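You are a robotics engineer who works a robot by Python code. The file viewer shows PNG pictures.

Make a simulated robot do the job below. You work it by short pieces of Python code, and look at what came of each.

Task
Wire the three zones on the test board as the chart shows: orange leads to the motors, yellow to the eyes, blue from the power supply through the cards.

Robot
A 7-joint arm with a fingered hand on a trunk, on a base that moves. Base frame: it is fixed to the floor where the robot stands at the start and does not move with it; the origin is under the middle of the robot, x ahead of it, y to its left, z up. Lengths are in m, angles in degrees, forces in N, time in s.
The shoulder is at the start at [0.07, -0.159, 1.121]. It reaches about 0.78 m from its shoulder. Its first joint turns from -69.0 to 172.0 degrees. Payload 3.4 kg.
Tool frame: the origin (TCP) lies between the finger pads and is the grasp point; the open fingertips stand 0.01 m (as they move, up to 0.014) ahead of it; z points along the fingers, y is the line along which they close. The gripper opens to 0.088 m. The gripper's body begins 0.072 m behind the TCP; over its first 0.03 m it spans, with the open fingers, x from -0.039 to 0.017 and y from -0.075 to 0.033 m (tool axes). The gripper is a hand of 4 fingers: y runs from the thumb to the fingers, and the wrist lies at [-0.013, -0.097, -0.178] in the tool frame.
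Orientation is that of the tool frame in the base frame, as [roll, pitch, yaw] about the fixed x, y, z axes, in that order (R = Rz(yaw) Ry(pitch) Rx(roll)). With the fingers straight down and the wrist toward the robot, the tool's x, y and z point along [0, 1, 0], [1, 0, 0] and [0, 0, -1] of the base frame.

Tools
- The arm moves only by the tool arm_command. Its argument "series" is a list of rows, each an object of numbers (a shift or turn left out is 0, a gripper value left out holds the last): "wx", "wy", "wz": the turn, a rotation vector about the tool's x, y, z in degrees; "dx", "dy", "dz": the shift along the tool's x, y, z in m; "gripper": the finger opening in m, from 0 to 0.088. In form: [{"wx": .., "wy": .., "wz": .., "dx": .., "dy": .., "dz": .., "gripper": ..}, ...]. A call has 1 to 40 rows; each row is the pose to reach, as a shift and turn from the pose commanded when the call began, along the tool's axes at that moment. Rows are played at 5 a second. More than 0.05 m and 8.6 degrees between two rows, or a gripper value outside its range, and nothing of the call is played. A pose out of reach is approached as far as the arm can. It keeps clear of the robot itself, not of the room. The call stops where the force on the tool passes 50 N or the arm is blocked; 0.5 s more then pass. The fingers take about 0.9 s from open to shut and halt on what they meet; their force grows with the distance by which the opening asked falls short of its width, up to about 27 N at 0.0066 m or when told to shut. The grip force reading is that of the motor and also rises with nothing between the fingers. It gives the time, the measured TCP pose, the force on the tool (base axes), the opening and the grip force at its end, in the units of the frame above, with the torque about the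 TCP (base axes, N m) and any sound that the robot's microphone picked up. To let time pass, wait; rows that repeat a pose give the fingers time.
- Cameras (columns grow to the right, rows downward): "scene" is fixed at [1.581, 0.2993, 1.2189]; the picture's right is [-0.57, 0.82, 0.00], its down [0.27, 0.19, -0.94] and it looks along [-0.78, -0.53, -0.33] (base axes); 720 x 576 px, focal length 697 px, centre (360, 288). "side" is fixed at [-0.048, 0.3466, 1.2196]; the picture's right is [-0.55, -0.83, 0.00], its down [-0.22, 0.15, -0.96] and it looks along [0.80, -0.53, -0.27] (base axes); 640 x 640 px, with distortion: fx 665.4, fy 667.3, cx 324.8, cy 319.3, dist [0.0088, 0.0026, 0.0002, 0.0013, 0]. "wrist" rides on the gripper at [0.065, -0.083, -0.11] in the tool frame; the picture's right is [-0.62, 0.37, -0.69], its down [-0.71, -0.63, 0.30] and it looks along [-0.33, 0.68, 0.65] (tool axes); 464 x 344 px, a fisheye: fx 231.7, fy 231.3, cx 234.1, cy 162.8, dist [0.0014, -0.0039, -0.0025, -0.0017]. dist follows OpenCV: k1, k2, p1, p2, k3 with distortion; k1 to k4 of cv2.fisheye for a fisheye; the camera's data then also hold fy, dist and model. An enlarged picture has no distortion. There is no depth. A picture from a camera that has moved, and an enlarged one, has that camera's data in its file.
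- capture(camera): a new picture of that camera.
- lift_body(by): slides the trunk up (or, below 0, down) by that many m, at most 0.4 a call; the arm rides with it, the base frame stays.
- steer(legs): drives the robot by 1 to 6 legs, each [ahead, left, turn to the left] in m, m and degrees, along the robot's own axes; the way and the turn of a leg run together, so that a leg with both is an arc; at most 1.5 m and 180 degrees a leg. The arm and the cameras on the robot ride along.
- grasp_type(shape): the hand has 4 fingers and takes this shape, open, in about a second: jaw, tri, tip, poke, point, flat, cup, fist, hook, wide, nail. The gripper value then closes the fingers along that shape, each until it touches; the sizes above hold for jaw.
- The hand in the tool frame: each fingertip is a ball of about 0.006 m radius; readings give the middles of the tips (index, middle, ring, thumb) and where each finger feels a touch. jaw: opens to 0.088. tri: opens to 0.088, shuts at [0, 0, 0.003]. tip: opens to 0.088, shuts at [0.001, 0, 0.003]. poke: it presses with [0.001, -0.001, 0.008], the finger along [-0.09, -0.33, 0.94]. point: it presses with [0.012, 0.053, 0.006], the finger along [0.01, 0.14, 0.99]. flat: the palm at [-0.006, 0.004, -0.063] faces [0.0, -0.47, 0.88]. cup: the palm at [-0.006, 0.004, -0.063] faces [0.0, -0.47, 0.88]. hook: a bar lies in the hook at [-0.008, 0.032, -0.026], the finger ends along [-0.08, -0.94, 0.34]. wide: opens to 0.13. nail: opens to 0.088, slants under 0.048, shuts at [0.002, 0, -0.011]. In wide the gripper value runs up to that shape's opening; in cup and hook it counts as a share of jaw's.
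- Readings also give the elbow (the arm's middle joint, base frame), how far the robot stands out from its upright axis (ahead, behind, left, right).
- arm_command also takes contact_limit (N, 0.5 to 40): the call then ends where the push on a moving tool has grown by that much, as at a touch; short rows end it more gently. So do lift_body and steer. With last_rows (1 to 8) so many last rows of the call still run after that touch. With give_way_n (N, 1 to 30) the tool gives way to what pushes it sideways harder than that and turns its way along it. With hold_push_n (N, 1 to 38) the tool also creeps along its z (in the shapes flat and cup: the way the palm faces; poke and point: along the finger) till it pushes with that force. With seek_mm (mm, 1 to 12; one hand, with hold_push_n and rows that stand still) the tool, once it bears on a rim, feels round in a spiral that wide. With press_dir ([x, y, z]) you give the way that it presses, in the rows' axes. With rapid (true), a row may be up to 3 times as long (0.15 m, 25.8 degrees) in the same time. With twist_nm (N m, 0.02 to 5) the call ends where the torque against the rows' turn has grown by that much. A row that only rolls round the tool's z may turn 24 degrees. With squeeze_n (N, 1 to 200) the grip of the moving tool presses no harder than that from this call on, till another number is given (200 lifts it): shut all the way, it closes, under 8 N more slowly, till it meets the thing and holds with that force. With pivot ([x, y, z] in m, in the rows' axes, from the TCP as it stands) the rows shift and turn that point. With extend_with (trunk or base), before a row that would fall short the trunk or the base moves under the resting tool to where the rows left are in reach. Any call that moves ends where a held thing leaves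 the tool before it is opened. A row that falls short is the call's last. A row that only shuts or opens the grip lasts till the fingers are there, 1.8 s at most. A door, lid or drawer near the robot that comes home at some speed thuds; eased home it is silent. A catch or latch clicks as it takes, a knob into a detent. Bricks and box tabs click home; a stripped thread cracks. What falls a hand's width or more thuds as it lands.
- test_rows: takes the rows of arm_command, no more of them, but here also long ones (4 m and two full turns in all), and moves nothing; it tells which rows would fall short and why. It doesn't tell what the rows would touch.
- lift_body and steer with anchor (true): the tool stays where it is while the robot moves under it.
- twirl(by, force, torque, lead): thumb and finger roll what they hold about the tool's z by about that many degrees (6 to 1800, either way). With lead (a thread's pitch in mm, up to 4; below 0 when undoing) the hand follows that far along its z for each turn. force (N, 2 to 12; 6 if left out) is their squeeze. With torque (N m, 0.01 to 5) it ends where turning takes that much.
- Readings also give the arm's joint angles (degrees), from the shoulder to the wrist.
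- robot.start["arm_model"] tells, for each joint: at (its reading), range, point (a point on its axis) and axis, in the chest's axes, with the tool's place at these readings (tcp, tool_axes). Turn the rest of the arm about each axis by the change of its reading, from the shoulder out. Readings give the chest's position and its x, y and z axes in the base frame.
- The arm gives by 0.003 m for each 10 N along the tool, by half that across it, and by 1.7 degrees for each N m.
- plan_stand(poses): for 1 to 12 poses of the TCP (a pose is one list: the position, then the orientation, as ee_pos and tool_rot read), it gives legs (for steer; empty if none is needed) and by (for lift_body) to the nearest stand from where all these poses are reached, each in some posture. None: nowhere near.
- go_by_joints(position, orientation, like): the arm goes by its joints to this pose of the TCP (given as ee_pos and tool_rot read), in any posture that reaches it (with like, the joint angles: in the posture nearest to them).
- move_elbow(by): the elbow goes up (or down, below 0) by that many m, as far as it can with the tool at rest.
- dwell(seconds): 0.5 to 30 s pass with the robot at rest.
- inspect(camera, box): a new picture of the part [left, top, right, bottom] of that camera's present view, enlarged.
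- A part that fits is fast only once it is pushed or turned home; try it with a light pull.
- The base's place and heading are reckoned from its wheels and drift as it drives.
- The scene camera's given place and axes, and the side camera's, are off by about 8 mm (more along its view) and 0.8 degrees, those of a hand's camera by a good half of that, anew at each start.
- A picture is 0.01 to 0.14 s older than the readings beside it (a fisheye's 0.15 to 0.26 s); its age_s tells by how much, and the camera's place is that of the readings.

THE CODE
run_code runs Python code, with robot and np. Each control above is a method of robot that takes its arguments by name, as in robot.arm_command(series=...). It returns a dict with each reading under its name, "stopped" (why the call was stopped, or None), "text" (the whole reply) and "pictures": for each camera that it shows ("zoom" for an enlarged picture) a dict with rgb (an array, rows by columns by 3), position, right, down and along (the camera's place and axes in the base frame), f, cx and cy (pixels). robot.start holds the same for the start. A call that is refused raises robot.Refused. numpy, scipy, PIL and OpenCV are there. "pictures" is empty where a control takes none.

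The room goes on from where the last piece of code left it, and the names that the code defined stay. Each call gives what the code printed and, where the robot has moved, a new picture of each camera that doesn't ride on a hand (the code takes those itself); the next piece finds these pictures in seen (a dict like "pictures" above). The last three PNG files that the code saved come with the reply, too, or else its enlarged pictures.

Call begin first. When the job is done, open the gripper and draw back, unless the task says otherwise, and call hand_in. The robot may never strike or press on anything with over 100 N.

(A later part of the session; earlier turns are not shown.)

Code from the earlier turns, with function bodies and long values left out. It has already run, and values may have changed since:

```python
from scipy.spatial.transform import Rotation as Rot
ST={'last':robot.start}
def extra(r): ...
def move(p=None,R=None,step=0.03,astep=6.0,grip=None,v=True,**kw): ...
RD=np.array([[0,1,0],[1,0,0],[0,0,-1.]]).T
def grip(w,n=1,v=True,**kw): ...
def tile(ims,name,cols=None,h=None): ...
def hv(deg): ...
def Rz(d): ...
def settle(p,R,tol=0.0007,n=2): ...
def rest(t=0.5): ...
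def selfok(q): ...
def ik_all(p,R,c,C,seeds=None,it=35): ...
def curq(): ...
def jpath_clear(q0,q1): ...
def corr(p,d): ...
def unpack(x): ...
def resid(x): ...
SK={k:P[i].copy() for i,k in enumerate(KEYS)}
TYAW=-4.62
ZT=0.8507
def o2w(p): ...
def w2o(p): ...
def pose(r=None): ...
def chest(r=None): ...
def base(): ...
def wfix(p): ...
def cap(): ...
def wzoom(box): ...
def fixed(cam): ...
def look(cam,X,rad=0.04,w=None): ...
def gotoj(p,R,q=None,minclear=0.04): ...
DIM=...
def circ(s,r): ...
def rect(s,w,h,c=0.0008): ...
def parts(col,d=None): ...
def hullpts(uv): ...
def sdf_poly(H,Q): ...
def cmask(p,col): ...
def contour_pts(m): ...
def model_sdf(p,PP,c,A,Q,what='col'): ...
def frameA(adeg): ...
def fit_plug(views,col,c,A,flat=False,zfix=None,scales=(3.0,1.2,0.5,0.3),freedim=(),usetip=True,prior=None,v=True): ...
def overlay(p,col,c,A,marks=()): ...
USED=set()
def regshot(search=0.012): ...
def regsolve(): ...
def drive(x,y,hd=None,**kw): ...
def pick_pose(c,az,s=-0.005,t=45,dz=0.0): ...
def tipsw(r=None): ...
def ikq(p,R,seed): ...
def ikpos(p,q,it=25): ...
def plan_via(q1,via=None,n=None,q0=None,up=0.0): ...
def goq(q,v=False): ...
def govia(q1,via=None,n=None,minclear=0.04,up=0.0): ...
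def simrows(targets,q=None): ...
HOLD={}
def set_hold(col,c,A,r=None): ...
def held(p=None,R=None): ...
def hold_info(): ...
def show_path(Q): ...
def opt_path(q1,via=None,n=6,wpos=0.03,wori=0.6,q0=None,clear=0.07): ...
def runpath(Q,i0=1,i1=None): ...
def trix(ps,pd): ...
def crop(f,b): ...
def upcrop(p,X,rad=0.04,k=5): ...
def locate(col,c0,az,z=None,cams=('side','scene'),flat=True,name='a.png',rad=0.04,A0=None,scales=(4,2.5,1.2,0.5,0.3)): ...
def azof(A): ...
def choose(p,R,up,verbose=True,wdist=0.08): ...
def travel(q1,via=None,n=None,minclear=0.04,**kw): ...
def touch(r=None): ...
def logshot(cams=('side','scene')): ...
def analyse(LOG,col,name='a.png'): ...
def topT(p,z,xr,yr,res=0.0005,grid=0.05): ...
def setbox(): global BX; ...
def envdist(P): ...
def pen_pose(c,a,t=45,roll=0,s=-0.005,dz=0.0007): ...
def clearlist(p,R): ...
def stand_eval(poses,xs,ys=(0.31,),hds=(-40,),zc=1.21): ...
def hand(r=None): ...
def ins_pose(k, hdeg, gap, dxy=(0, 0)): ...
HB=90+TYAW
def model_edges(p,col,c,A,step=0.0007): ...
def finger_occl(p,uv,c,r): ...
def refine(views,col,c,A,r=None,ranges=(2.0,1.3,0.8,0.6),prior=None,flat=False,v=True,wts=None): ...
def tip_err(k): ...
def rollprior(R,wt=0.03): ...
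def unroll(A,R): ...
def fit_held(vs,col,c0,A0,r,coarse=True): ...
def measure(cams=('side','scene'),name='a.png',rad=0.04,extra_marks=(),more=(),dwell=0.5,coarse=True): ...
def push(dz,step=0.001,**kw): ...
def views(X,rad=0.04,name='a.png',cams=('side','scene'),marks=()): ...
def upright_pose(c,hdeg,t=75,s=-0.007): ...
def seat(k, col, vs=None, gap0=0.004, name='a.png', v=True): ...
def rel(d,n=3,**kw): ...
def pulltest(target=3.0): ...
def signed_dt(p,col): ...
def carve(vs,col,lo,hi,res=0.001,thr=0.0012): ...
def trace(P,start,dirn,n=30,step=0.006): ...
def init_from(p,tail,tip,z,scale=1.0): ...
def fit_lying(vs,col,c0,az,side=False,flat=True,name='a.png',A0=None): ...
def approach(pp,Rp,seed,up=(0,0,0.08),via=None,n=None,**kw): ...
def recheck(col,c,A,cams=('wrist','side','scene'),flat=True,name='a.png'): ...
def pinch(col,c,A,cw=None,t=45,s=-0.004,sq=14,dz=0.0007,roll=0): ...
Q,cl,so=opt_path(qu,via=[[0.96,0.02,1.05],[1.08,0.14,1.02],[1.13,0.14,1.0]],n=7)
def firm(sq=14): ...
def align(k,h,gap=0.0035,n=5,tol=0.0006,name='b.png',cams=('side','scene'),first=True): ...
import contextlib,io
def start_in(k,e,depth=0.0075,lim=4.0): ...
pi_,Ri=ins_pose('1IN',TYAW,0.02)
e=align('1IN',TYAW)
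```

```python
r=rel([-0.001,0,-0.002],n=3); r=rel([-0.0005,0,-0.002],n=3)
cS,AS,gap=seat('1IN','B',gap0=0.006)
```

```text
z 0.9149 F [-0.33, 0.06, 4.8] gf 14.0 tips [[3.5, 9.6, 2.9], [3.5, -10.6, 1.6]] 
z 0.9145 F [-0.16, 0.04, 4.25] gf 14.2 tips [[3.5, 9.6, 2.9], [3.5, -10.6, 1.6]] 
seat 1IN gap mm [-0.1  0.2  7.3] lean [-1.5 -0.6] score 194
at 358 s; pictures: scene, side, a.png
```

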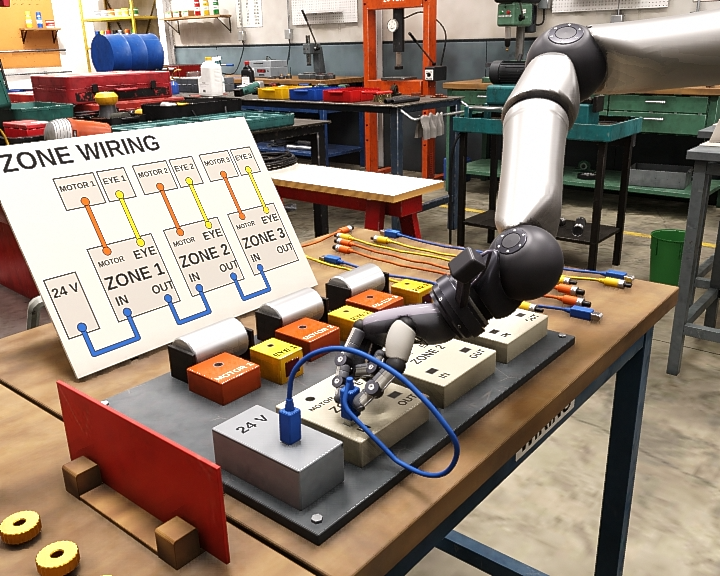

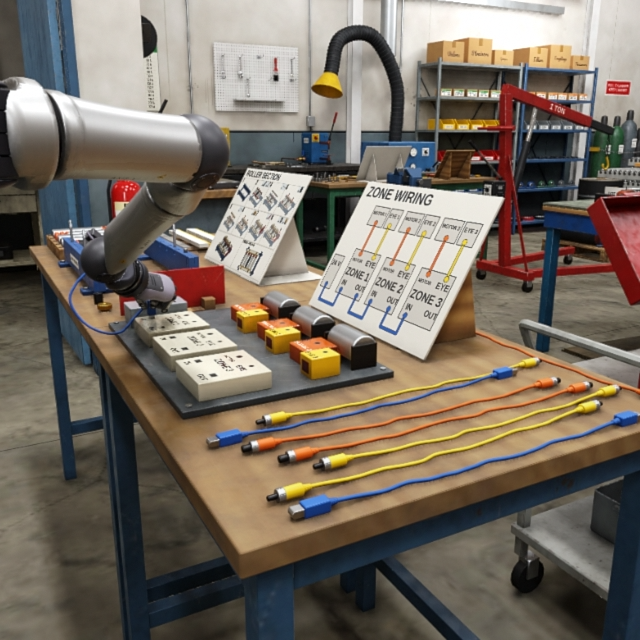

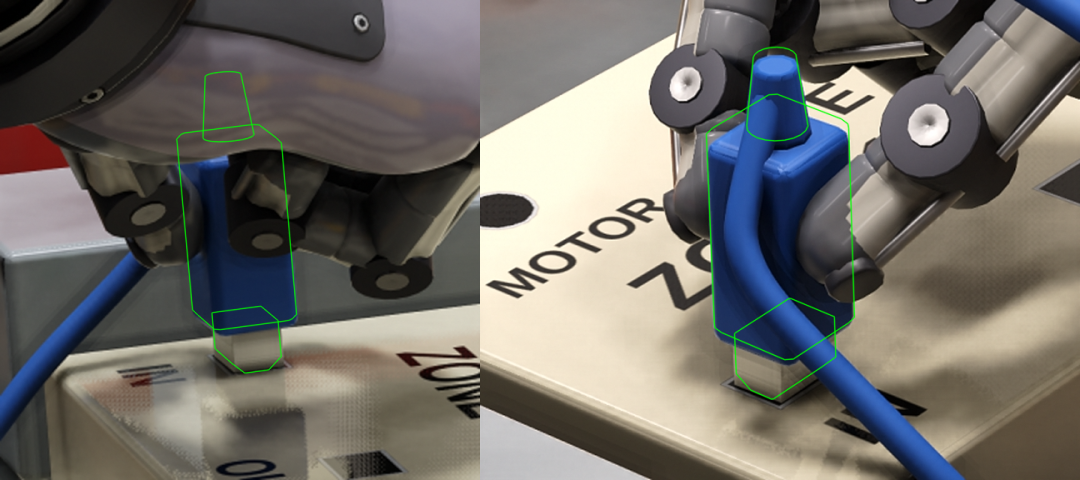

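```python
def meanF(): return np.array(ST['last'].get('mean force',ST['last']['contact_force']))
def regrip(k,col,h,t=76,gap0=0.006,opening=0.024,name='b.png'):
    F=meanF(); rel([0,0,max(F[2],0)*0.0005],n=1)
    grip(opening,n=2,v=False); rest()
    cS,AS,gap=seat(k,col,gap0=gap0,name=None)
    if not(-0.001<gap<0.0105) or np.linalg.norm((cS-SK[k])[:2])>0.003: print('CHECK'); views(SK[k]+[0,0,0.02]); return None
    cS=np.r_[SK[k][:2]+(cS-SK[k])[:2]*0.7,cS[2]]
    pu,Ru=upright_pose(cS,h,t); q,mm,cl=simrows([(pu,Ru)]); print('margin',int(mm),'clear %.3f'%cl)
    r=move(pu,Ru,astep=5,v=False)
    if 'out of reach' in r['text']: extra(r)
    settle(pu,Ru); rest()
    # centre the fingertips on the plug by the wrist picture
    w=cap(); z=look('wrist',cS,0.04,w); T=tipsw()[[0,3]]
    vs=[z]+[look(c_,cS,0.04) for c_ in ('side','scene')]
    tile([overlay(p,col,cS,AS,T) for p in vs],name,h=400)
    return gap
def press(k,sq=20,fmax=23):
    r=grip(0.0,n=3,squeeze_n=sq,v=False); hand(); print('F after closing',meanF())
    snap=False
    for i in range(12):
        F=meanF(); dz=0.003 if F[2]<9 else 0.002
        r=rel([F[0]*0.00015,F[1]*0.00025,-dz])
        if 'heard' in r['text']: snap=True; break
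        T=np.array(r['fingertips'])
        if meanF()[2]>fmax or pose()[0][2]<SK[k][2]+0.012: break
    if snap and meanF()[2]<15:
        F=meanF(); rel([F[0]*0.00015,F[1]*0.00025,-0.0015])
    return snap
def leave(k,col,h,back=0.03,up=0.13,opening=0.026):
    grip(opening,n=2,v=False); p0,R0=pose()
    move(p0-hv(h)*0.006+[0,0,0.025],step=0.01,v=False); move(p0-hv(h)*back+[0,0,up],step=0.02,v=False)
    USED.add(k); setbox(); HOLD.clear(); rest()
    return seat(k,col,gap0=0.001)[2]
g=regrip('1IN','B',TYAW)
if g is not None:
    if press('1IN'):
        pulltest(); leave('1IN','B',TYAW)
    else: views(SK['1IN']+[0,0,0.02])
```

```text
z 0.9148 F [-0.14, -0.32, 2.34] gf 14.5 tips [[3.5, 9.6, 2.9], [3.5, -10.6, 1.6]] 
seat 1IN gap mm [-0.3  0.3  6. ] lean [-1.6 -1. ] score 237
margin 44 clear 0.027
   w 0.0084 gf 20.1 idx [2.1 8.3 2.9] thb [  0.1 -11.3   2. ] ['touch: [[0.0008, 0.0063, 0.0028], -, -, [0.0003, -0.0081, 0.0015]]']
F after closing [-0.05 -0.59  0.  ]
z 0.9205 F [-0.33, -0.71, 3.02] gf 20.0 tips [[2.1, 8.3, 2.9], [0.1, -11.3, 2.0]] 
z 0.9200 F [-0.54, -0.18, 5.73] gf 20.3 tips [[2.1, 8.3, 2.9], [1.0, -11.8, 2.6]] 
z 0.9191 F [-0.22, -0.54, 7.76] gf 20.4 tips [[2.1, 8.3, 2.9], [1.0, -11.8, 2.6]] 
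z 0.9183 F [-0.56, -0.32, 10.7] gf 19.6 tips [[2.2, 9.1, 3.4], [0.9, -10.8, 1.0]] 
z 0.9147 F [-0.29, -0.71, 11.28] gf 19.7 tips [[2.2, 9.1, 3.4], [0.9, -10.8, 1.0]] ['heard: snap']
z 0.9144 F [-0.42, 0.29, 9.04] gf 19.8 tips [[2.1, 8.5, 2.9], [0.8, -11.6, 2.4]] 
z 0.9147 F [-0.98, -0.07, 5.49] gf 20.0 tips [[2.2, 8.7, 2.4], [0.8, -11.6, 2.4]] 
z 0.9152 F [-0.26, -0.45, 1.13] gf 20.0 tips [[2.2, 8.7, 2.4], [0.8, -11.6, 2.4]] 
z 0.9141 F [-0.43, -0.42, -0.06] gf 19.6 tips [[2.2, 8.7, 2.4], [0.8, -11.6, 2.4]] 
z 0.9144 F [0.15, -0.09, -0.17] gf 19.6 tips [[2.2, 8.7, 2.4], [0.8, -11.6, 2.4]] 
z 0.9163 F [-0.05, -0.37, -3.27] gf 20.0 tips [[2.2, 8.7, 2.4], [0.8, -11.6, 2.4]] 
z 0.9162 F [0.15, -0.32, -1.6] gf 20.4 tips [[2.2, 8.7, 2.4], [0.8, -11.6, 2.4]] 
seat 1IN gap mm [-0.2  0.   1.2] lean [0.1 0. ] score 289
at 384 s; pictures: scene, side, b.png, a.png
```

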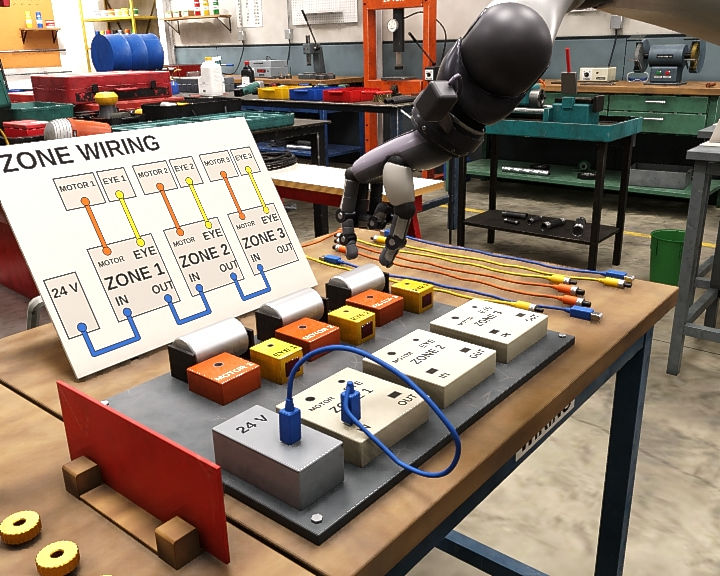

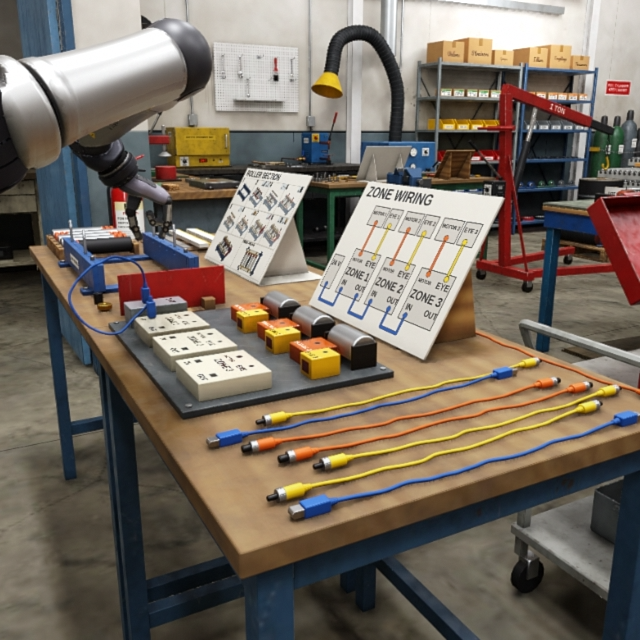

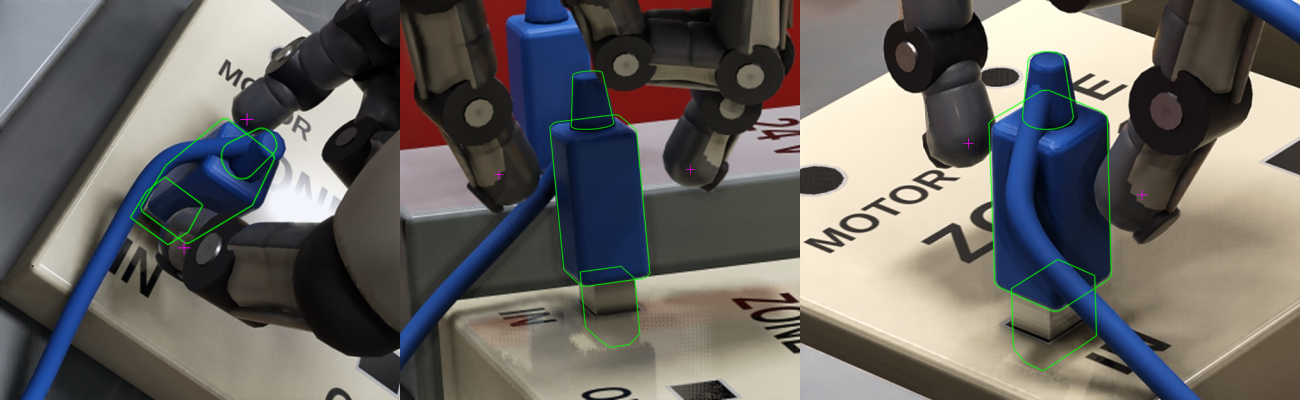

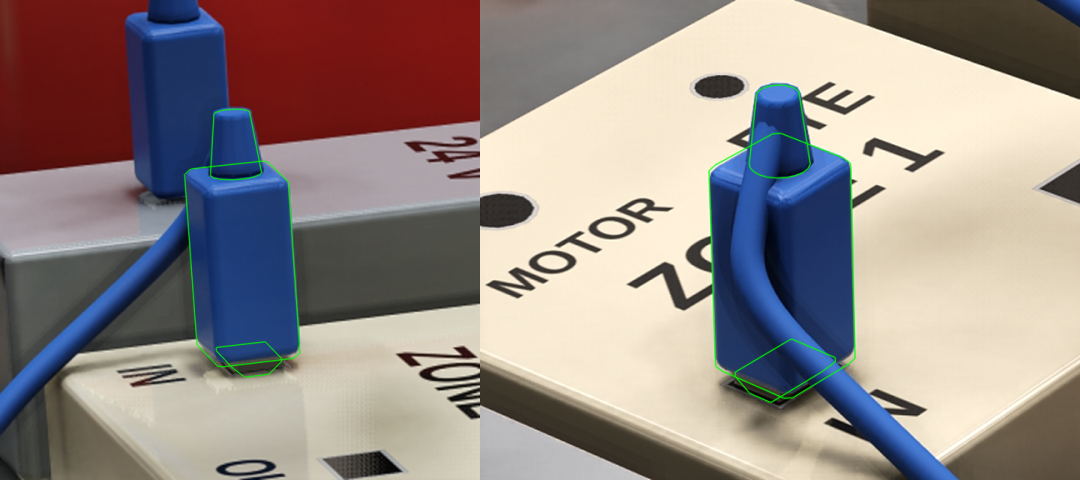

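```python
def bottom(k,f=17):
    for i in range(8):
        F=meanF()
        if F[2]>f or pose()[0][2]<SK[k][2]+0.012: break
        rel([F[0]*0.00015,F[1]*0.00025,-float(np.clip((f+1.5-F[2])*0.0005,0.001,0.004))])
def unload():
    for i in range(4):
        F=meanF()
        if F[2]<4: break
        rel([F[0]*0.00015,F[1]*0.00025,float(min((F[2]-2)*0.0005,0.005))],n=2)
k='1IN'; cS=SK[k]+[0,0,0.016]; pu,Ru=upright_pose(cS,TYAW,76)
move(pu-hv(TYAW)*0.006+[0,0,0.03],Ru,v=False); move(pu,Ru,step=0.008,v=False); settle(pu,Ru)
grip(0.0,n=3,squeeze_n=20,v=False); hand(); bottom(k)
v1=views(SK[k]+[0,0,0.008],0.02,name=None)
unload(); grip(0.026,n=2,v=False); rest()
v2=views(SK[k]+[0,0,0.008],0.02,name=None); v3=views(SK['PS']+[0,0,0.008],0.02,name=None,cams=('scene',))
tile(v1+v2+v3,'b.png',h=340)
leave(k,'B',TYAW)
```

```text
w 0.0097 gf 19.9 idx [1.3 9.2 3.2] thb [ -0.4 -12.    1.6] ['touch: [[0.0016, 0.0057, 0.0033], -, -, [0.0004, -0.0081, 0.0019]]']
z 0.9160 F [-0.39, -0.19, 4.56] gf 19.7 tips [[1.3, 9.2, 3.2], [-0.4, -12.0, 1.6]] 
z 0.9147 F [0.37, 0.21, 8.58] gf 20.1 tips [[1.3, 9.2, 3.2], [1.1, -10.9, 2.2]] 
z 0.9140 F [-0.64, -0.41, 12.77] gf 19.8 tips [[1.3, 9.2, 3.2], [0.8, -11.2, 1.4]] 
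z 0.9127 F [-0.71, -0.29, 17.2] gf 20.0 tips [[1.3, 9.2, 3.2], [0.8, -11.2, 1.4]] 
z 0.9130 F [0.11, -0.36, 9.77] gf 19.8 tips [[1.3, 9.2, 3.2], [0.8, -11.2, 1.4]] 
z 0.9141 F [-0.71, -0.28, 4.13] gf 19.8 tips [[1.3, 9.2, 3.2], [1.5, -11.1, 2.3]] 
z 0.9142 F [0.15, 0.01, 3.67] gf 20.5 tips [[1.3, 9.2, 3.2], [1.5, -11.1, 2.3]] 
seat 1IN gap mm [-0.2  0.  -1. ] lean [0.1 0.4] score 267
at 403 s; pictures: scene, side, b.png, a.png
```

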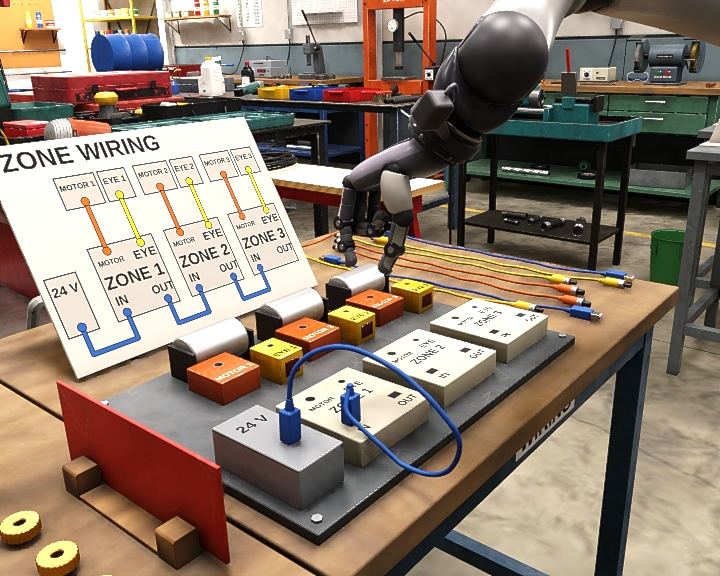

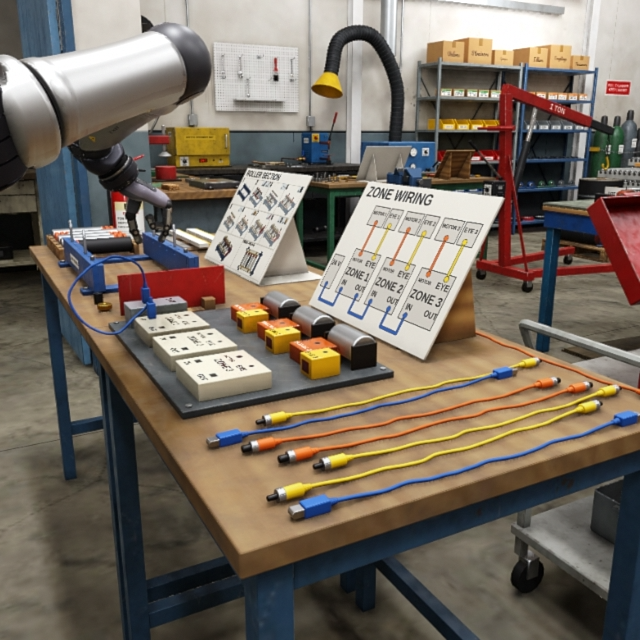

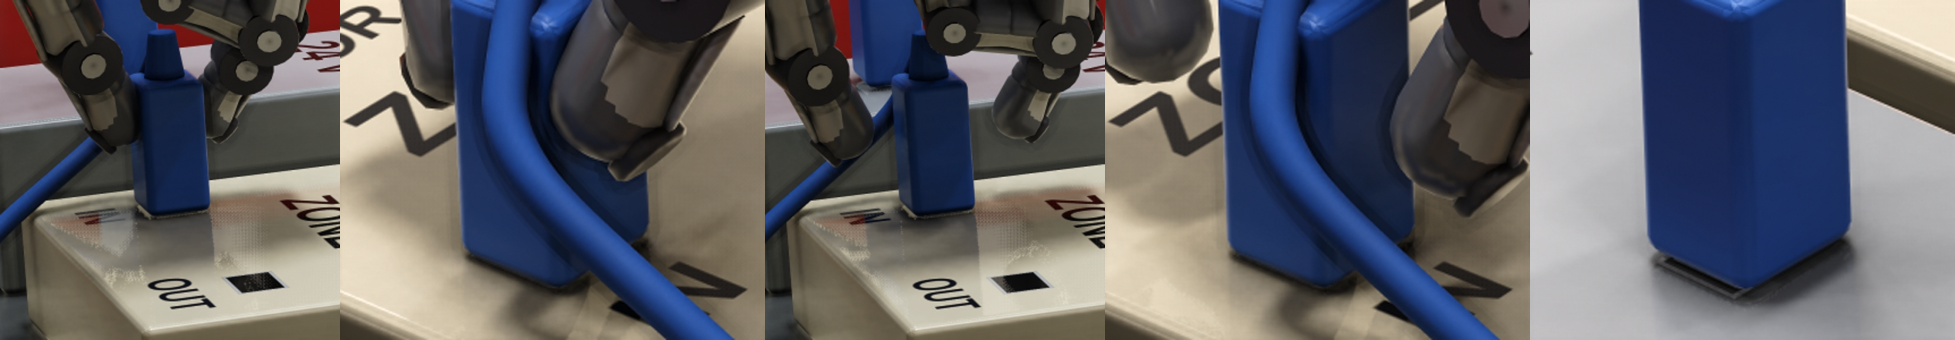

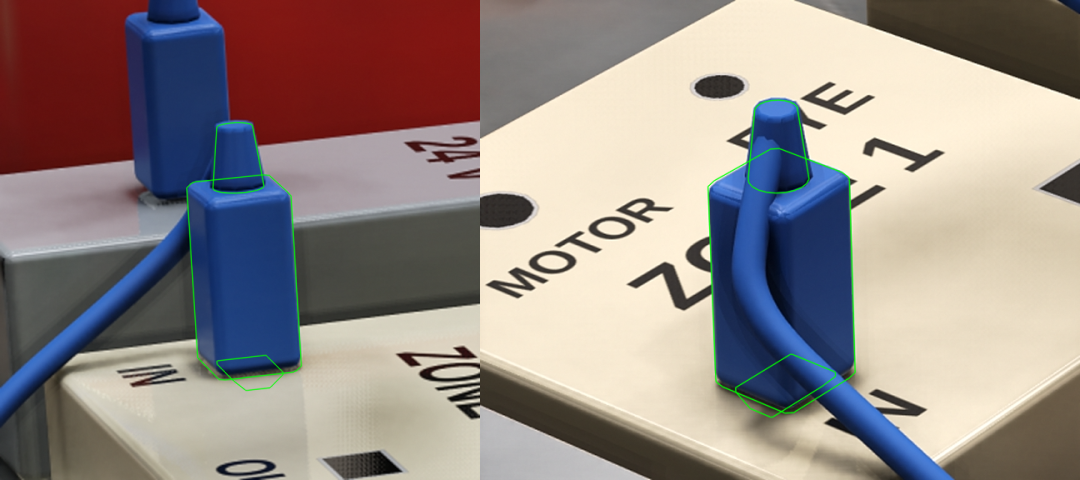

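```python
DIM['B']['L']=0.0148
def register(poses=None):
    n=regshot()
    p0,R0=pose(); move(p0+[0.015,-0.02,0.01],Rz(-8)@R0,v=False); n+=regshot()
    if n>=4: regsolve()
    else: print('few sockets',n)
move(pose()[0]+[-0.08,-0.03,0.02],v=False)
drive(0.775,0.32); register()
def repress(k,col,h,seed=None,via=None,t=76):
    cS=SK[k]+[0,0,0.016]; pu,Ru=upright_pose(cS,h,t); up=-hv(h)*0.03+[0,0,0.11]
    if seed is None: travel(choose(pu,Ru,up),via=via)
    else: approach(pu,Ru,seed,up=up,via=via)
    grip(0.026,v=False)
    move(pu-hv(h)*0.008+[0,0,0.03],Ru,v=False); settle(pu-hv(h)*0.008+[0,0,0.03],Ru); move(pu,Ru,step=0.004,contact_limit=4,v=False); settle(pu,Ru,n=1)
    views(cS,0.04,name='b.png',marks=tipsw()[[0,3]])
    grip(0.0,n=3,squeeze_n=20,v=False); hand(); bottom(k); unload()
    return leave(k,col,h)
repress('PS','B',HB,seed=[100,30,50,80,0,20,-60])
```

```text
t=405.7 pos [1.0797, -0.1928, 1.0603] rot [-179.8, -13.9, -4.8] F [-0.4, -0.2, -0.8] T [0.02, 0.0, -0.03] w 0.0274 gf 0.1 stop None
base [  0.7766   0.3226 -40.0692]
reg n=15 yaw -0.10 shift [-1.4355  4.2988] med res 0.25
  target [113.  14.  26.  84.  20. -11. -58.] margin 35
path cost 4.9 clear 0.087 self 0.141
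t=412.8 pos [1.1996, -0.0758, 1.0364] rot [180.0, -14.0, 85.3] F [-0.7, 0.0, -0.8] T [0.0, -0.02, 0.03] w 0.0274 gf 0.1 stop None
  q [129.5, 11.7, 18.3, 84.4, 23.4, -24.9, -51.8]
   w 0.0096 gf 19.9 idx [0.1 7.  2.9] thb [ -0.4 -13.6   2.3] ['touch: [[0.0011, 0.0052, 0.0023], -, -, [0.0004, -0.0101, 0.0018]]']
z 0.9271 F [0.69, 0.23, 4.09] gf 20.0 tips [[0.1, 7.0, 2.9], [-0.4, -13.6, 2.3]] 
z 0.9250 F [0.23, -0.05, 10.03] gf 20.0 tips [[0.1, 7.0, 2.9], [-0.4, -13.6, 2.3]] 
z 0.9254 F [-0.04, -1.11, 15.87] gf 20.6 tips [[0.1, 7.0, 2.9], [-0.4, -13.6, 2.3]] 
z 0.9249 F [-0.1, -0.31, 18.17] gf 20.2 tips [[0.1, 7.0, 2.9], [-0.4, -13.6, 2.3]] 
z 0.9256 F [0.29, 0.42, 10.31] gf 20.2 tips [[0.1, 7.0, 2.9], [-0.4, -13.6, 2.3]] 
z 0.9265 F [0.15, 0.9, 3.48] gf 20.3 tips [[0.1, 7.0, 2.9], [-0.4, -13.6, 2.3]] 
seat PS gap mm [0.1 0.2 0.6] lean [0.2 0.4] score 265
at 431 s; pictures: scene, side, b.png, a.png
```

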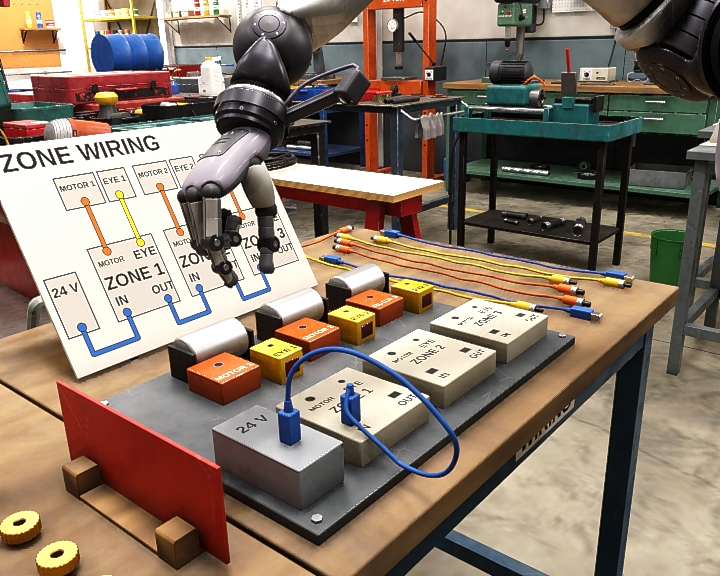

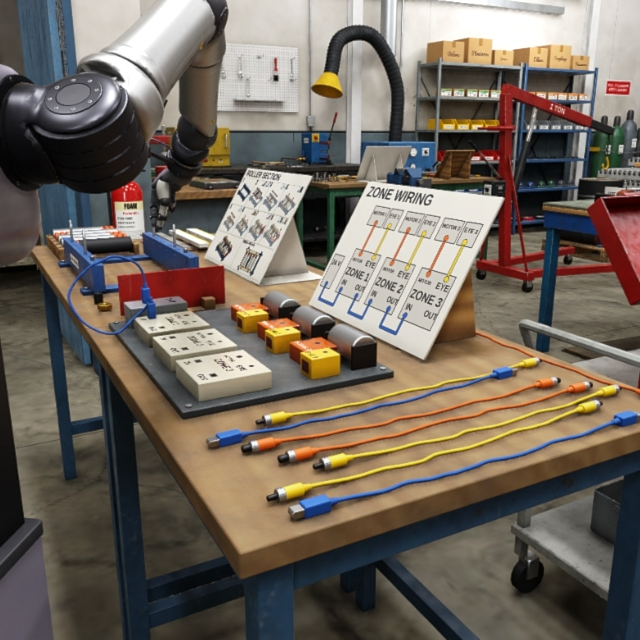

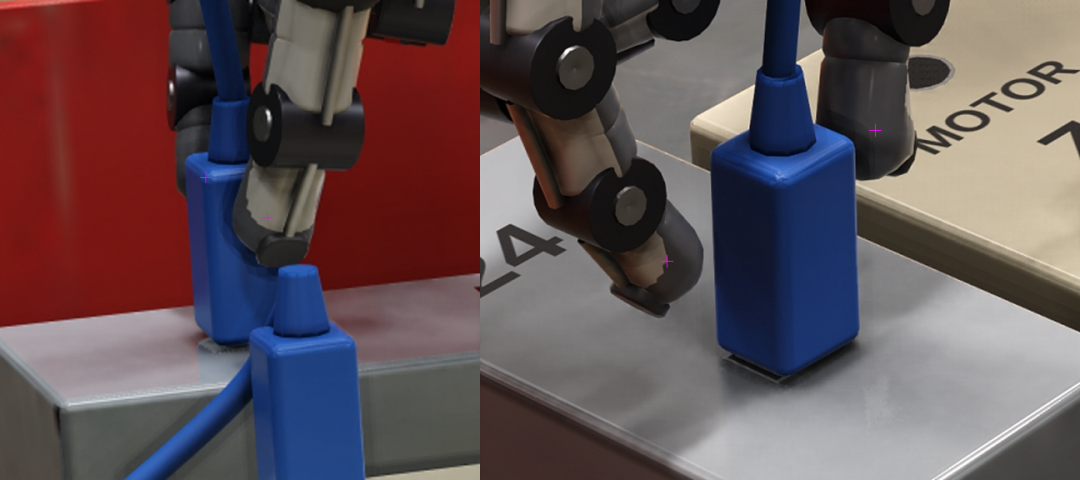

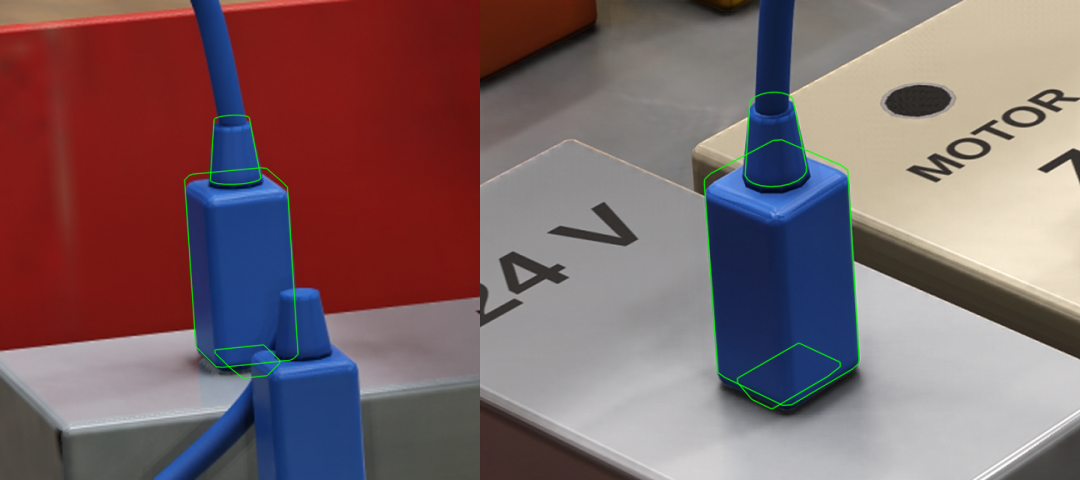

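```python
DIM['B']['L']=0.0144; DIM['B']['tl']=0.0134
p0,R0=pose(); move(p0+[-0.1,-0.06,0.05],v=False)
drive(0.735,0.30); 
q1=ikq([0.92,-0.2,1.05],Rz(-55)@RD,[114,89,65,128,61,63,-129]); travel(q1); register()
cY,AY=fit_lying(views([0.652,-0.4975,0.858],name=None,cams=('side',)),'Y',[0.6523,-0.4975,0.8577],-93.8,name=None)
cY=np.array([0.6523,-0.4970,ZT+0.007]); AY=frameA(-93.8)
pp,Rp=pen_pose(cY,AY[:,0]); print(clearlist(pp,Rp)); choose(pp,Rp,np.array([0,0.04,0.1]))
```

```text
t=434.2 pos [1.0613, -0.1641, 1.1024] rot [179.9, -14.2, 85.8] F [0.2, 0.9, -0.6] T [0.01, 0.03, 0.04] w 0.0267 gf 0.1 stop None
base [  0.7358   0.2923 -40.295 ]
path cost 8.9 clear 0.130 self 0.151
t=439.8 pos [0.9183, -0.2012, 1.047] rot [179.9, -0.5, 35.0] F [-0.3, -0.3, -0.3] T [0.03, 0.03, 0.01] w 0.0267 gf 0.0 stop None
  q [117.6, 81.1, 63.4, 127.3, 60.0, 70.6, -113.4]
reg n=19 yaw -0.09 shift [ 0.8205 -0.2811] med res 0.17
refine c [ 0.6594 -0.5052  0.854 ] a [-0.0649 -0.9979  0.    ] az -93.7 baz -3.7 ['140/156']
[ 1.  1. 11. 24. 47. 11. 20. 30. 33. 47. 31. 45. 67. 52. 61. 95. 21. 54.]
  cand 18 40 34 [ 86.  58.  -9.  42. -85.  49.   1.]
  cand 9 40 22 [ 87.  63.   1.  42. -95.  45.   1.]
  cand 5 13 14 [  42.   77.   96.   42.   15.  -30. -159.]
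at 442 s; pictures: scene, side, 635_zoom.png
```

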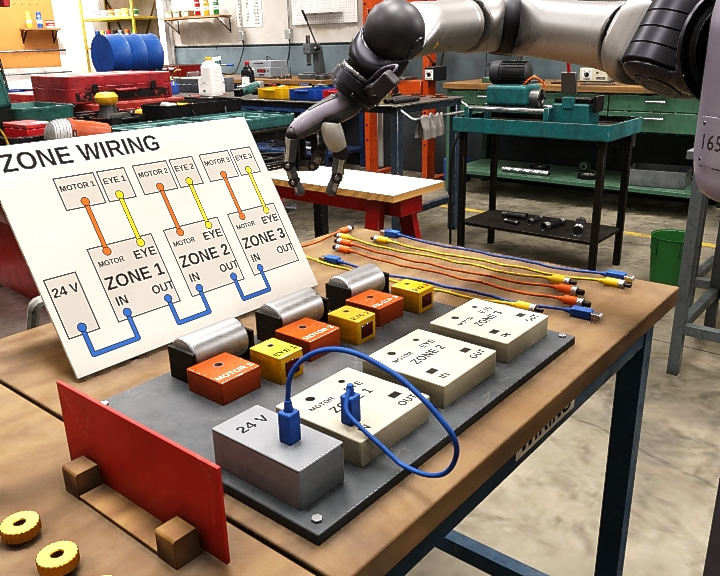

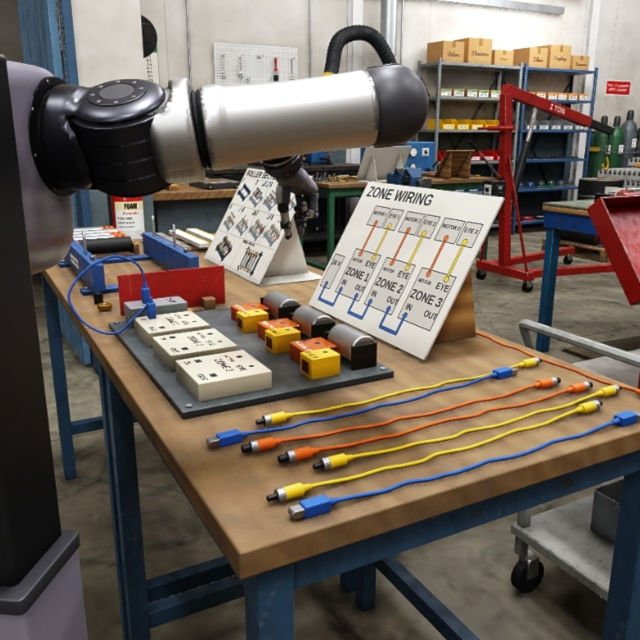

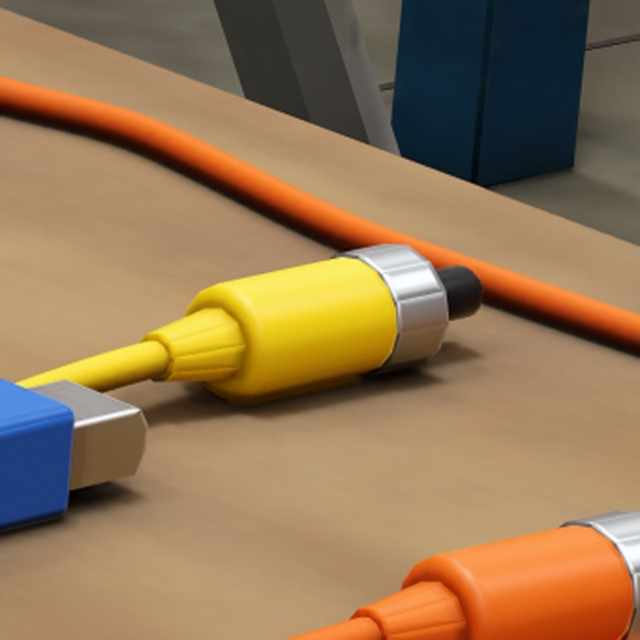

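```python
approach(pp,Rp,[86,58,-9,42,-85,49,1],up=(-0.02,0.05,0.12),via=[[0.76,-0.27,1.10]],n=7)
grip(0.026,v=False)
move(pp+[0,0,0.06],Rp,step=0.02,v=False); move(pp+[0,0,0.018],Rp,step=0.01,v=False); settle(pp+[0,0,0.018],Rp)
cY,AY,cw=recheck('Y',cY+[0,0,0.001],AY,cams=('wrist','side'),flat=False)
```

```text
target [ 85.  56. -15.  42. -79.  51.   1.] margin 35
path cost 15.3 clear 0.080 self 0.172
t=450.5 pos [0.6327, -0.4422, 0.982] rot [-180.0, 44.9, 86.3] F [-0.1, 0.2, -0.1] T [0.02, -0.01, 0.02] w 0.0267 gf 0.0 stop None
  q [132.3, 47.0, -51.6, 80.0, -81.0, 56.2, -8.7]
refine c [ 0.6516 -0.4954  0.8581] a [-0.0764 -0.997   0.009 ] az -94.4 baz -4.4 ['106/123', '104/139']
moved mm [-0.7  1.6 -0.6] wrist offset [ 0.3 -0.9 -0.2]
at 456 s; pictures: scene, side, a.png
```

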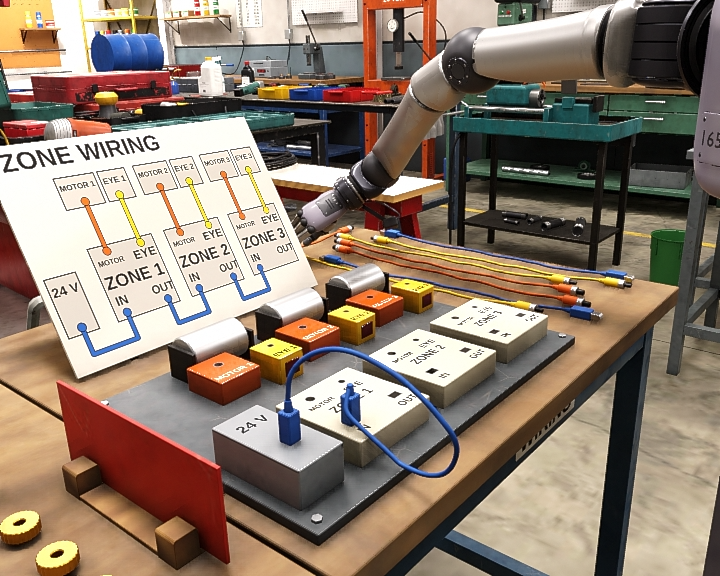

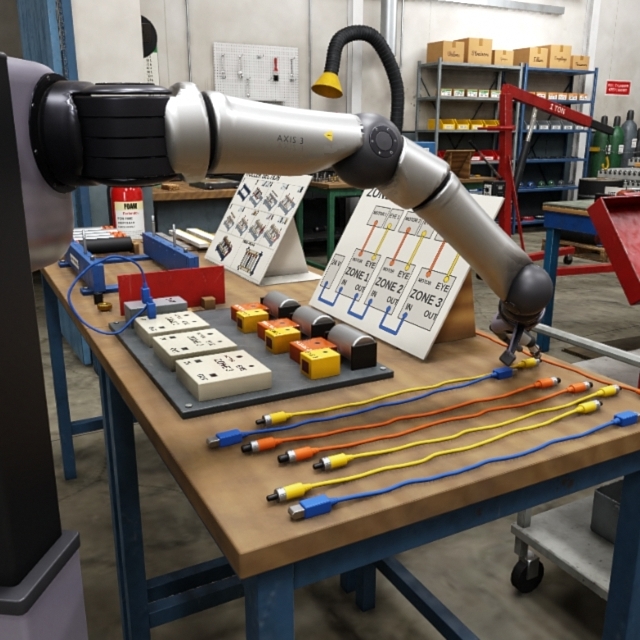

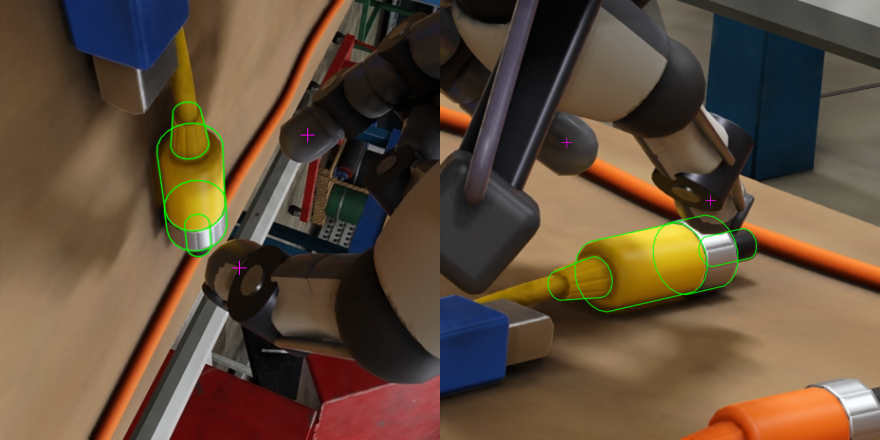

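```python
pp,Rp=pinch('Y',cY,AY,cw,s=-0.004,dz=0.0)
move(pp+[0,0.003,0.02],step=0.006,v=False); hand()
move(pp+[0.04,0.008,0.025],step=0.01,v=False)
measure(cams=('wrist','side'),name='b.png'); rest(2); hand()
move(pp+[0.04,0.008,0.001],step=0.004,contact_limit=3,v=False); grip(0.026,n=2,v=False); HOLD.clear()
move(pp+[0.04,0.015,0.04],step=0.01,v=False)
cB,AB=np.array([0.642,-0.4235,ZT+0.007]),frameA(-92.5)
pp,Rp=pen_pose(cB,AB[:,0]); move(pp+[0,0,0.04],Rp,v=False); move(pp+[0,0,0.02],Rp,step=0.01,v=False); settle(pp+[0,0,0.02],Rp)
cB,AB,cw=recheck('B',cB,AB,cams=('wrist','side'))
```

```text
at pinch: err mm [ 0.   0.2 -0.4] F [-0.6, 0.6, -0.5] None []
   w 0.0094 gf 14.1 idx [0.7 7.8 2.6] thb [  1.6 -13.2   1.6] ['touch: [[0.0007, 0.0059, 0.003], -, -, [0.001, -0.0096, 0.0018]]']
in hand c [-3.  -0.1  5.4] tilt 45.0 skew 0.0 b [ 0.  1. -0.]
   w 0.0095 gf 6.8 idx [0.9 8.4 2.8] thb [  1.8 -12.4   1.3] ['touch: [[0.0009, 0.0055, 0.003], -, -, [0.0017, -0.0091, 0.0033]]']
refine c [ 0.6911 -0.4824  0.8865] a [-0.2399 -0.9705  0.0223] az -103.9 baz -13.9 ['37/42', '45/53']
in hand c [ 0.2 -2.   0.3] tilt 44.2 skew -9.5 b [-0.117  0.986  0.116]
   w 0.0103 gf 6.3 idx [0.9 8.4 2.8] thb [  1.5 -13.2   1.7] ['touch: [[-0.0003, 0.0062, 0.0033], -, -, [0.0016, -0.0071, 0.002]]']
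   w 0.0103 gf 6.5 idx [0.9 8.4 2.8] thb [  1.5 -13.2   1.7] ['touch: [[0.0005, 0.0064, 0.0032], -, -, [0.0008, -0.0086, 0.002]]']
refine c [ 0.6301 -0.4177  0.859 ] a [-0.0926 -0.9957  0.    ] az -95.3 baz -5.3 ['104/174', '140/194']
moved mm [-11.9   5.8   1.3] wrist offset [ 0.2 -0.4 -0.5]
at 474 s; pictures: scene, side, b.png, a.png
```

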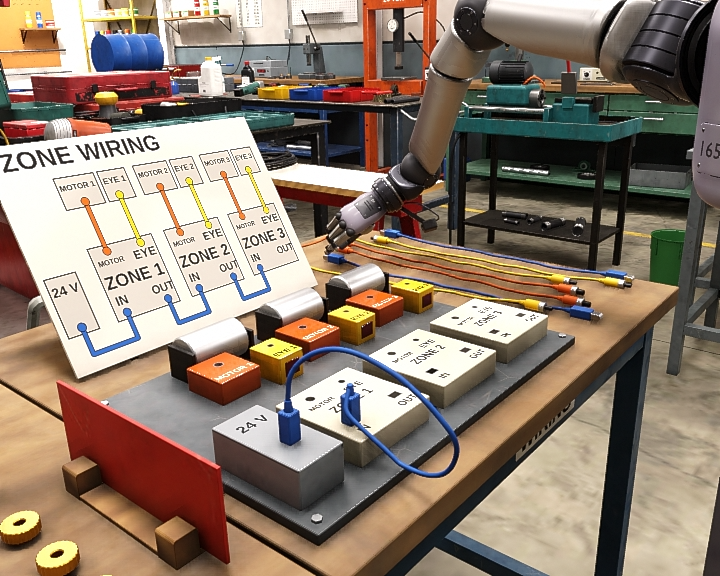

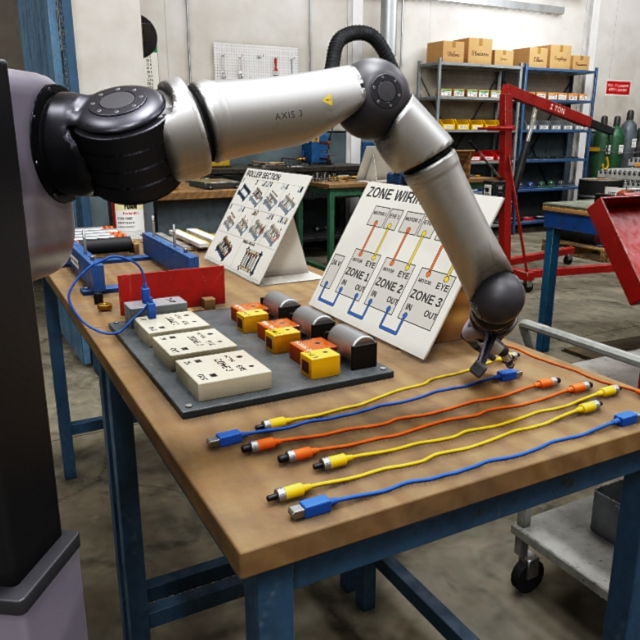

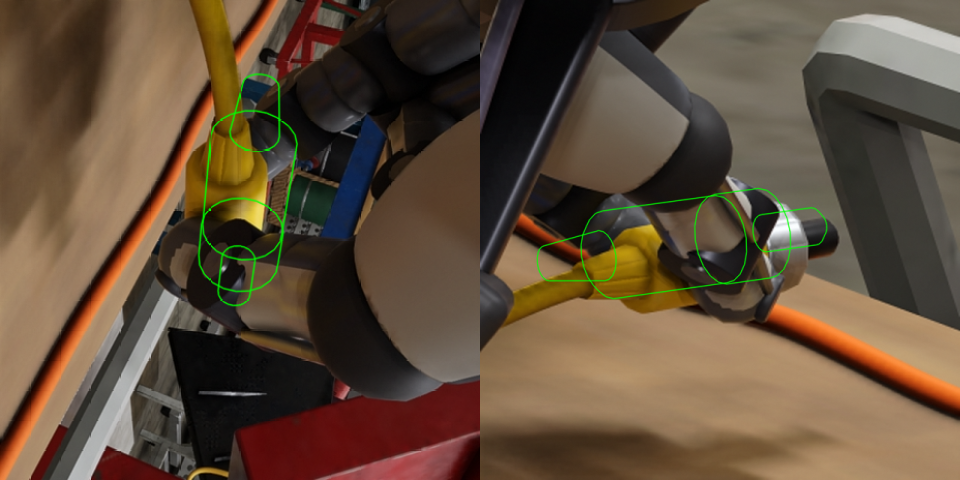

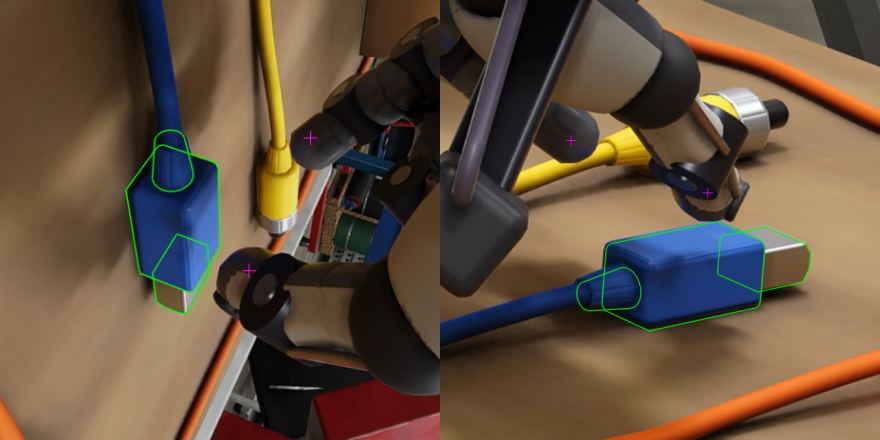

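```python
pp,Rp=pen_pose(cw,AB[:,0]); move(pp+[0,0,0.016],Rp,v=False)
cw[2]=ZT+0.0072
pp,Rp=pinch('B',cB,AB,cw,s=-0.005)
move(pp+[0,0.002,0.02],step=0.006,v=False); move(pp+[0.01,0.035,0.12],step=0.02,v=False); hand()
pi_,Ri=ins_pose('2IN',HB,0.0)
q=ikq(pi_,Ri,[90,60,70,90,-30,-50,-25]); qu,mm,cl=simrows([(pi_+[0,-0.01,0.13],Ri)],q); print(q,qu,mm)
Q,cl,so=opt_path(qu,via=[[0.71,-0.29,1.08],[0.86,-0.18,1.13]],n=7); show_path(Q)
```

```text
at pinch: err mm [-0.7 -0.3  0.7] F [0.3, 0.5, -0.7] None []
   w 0.0083 gf 14.0 idx [2.  9.  3.2] thb [ -1.9 -12.1   1.8] ['touch: [[0.0013, 0.0066, 0.0029], -, -, [0.0004, -0.0087, 0.0017]]']
in hand c [-2.2  0.   6.6] tilt 45.2 skew 0.2 b [0.005 1.    0.001]
   w 0.0082 gf 13.9 idx [0.8 9.6 2. ] thb [  2.  -12.8   2.7] ['touch: [[0.0017, 0.0055, 0.0023], -, -, [0.0025, -0.0096, 0.0028]]']
[ 86.9065  65.4105  62.4055 108.5502 -33.4515 -27.9689 -26.6577] [109.5083  71.7078  61.3578 115.6918 -39.9763 -40.079   -4.9376] 28.308185095105486
path cost 15.7 clear 0.098 self 0.070
[141.  40. -58. 101. -74.  59. -22.] [ 0.642 -0.375  0.982] a [-0.09 -1.    0.  ] y [ 1.   -0.09  0.01] elbow [ 0.66 -0.11  1.35]
[154.  21. -49. 117. -63.  20. -20.] [ 0.682 -0.339  1.027] a [-0.38 -0.92 -0.08] y [ 0.9  -0.34 -0.28] elbow [ 0.7  -0.05  1.43]
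[156.  10. -33. 115. -50. -19. -20.] [ 0.722 -0.298  1.067] a [-0.58 -0.81 -0.05] y [ 0.67 -0.44 -0.6 ] elbow [ 0.75 -0.01  1.45]
[156.  17. -14. 104. -41. -52. -21.] [ 0.789 -0.249  1.086] a [-0.69 -0.7  -0.21] y [ 0.57 -0.35 -0.74] elbow [ 0.73 -0.03  1.44]
[156.  35.   6.  96. -39. -71. -20.] [ 0.856 -0.198  1.106] a [-0.6  -0.58 -0.55] y [ 0.73 -0.12 -0.68] elbow [ 0.67 -0.07  1.41]
[153.  57.  24. 101. -39. -70. -16.] [ 0.907 -0.142  1.105] a [-0.33 -0.4  -0.85] y [ 0.92  0.04 -0.38] elbow [ 0.61 -0.11  1.34]
[134.  69.  43. 108. -39. -58. -10.] [ 0.954 -0.087  1.08 ] a [-0.13 -0.19 -0.97] y [ 0.99  0.03 -0.14] elbow [ 0.6  -0.13  1.27]
[110.  72.  61. 116. -40. -40.  -5.] [ 0.998 -0.033  1.055] a [-0. -0. -1.] y [ 1.   -0.08 -0.  ] elbow [ 0.6  -0.14  1.23]
at 482 s; pictures: scene, side
```

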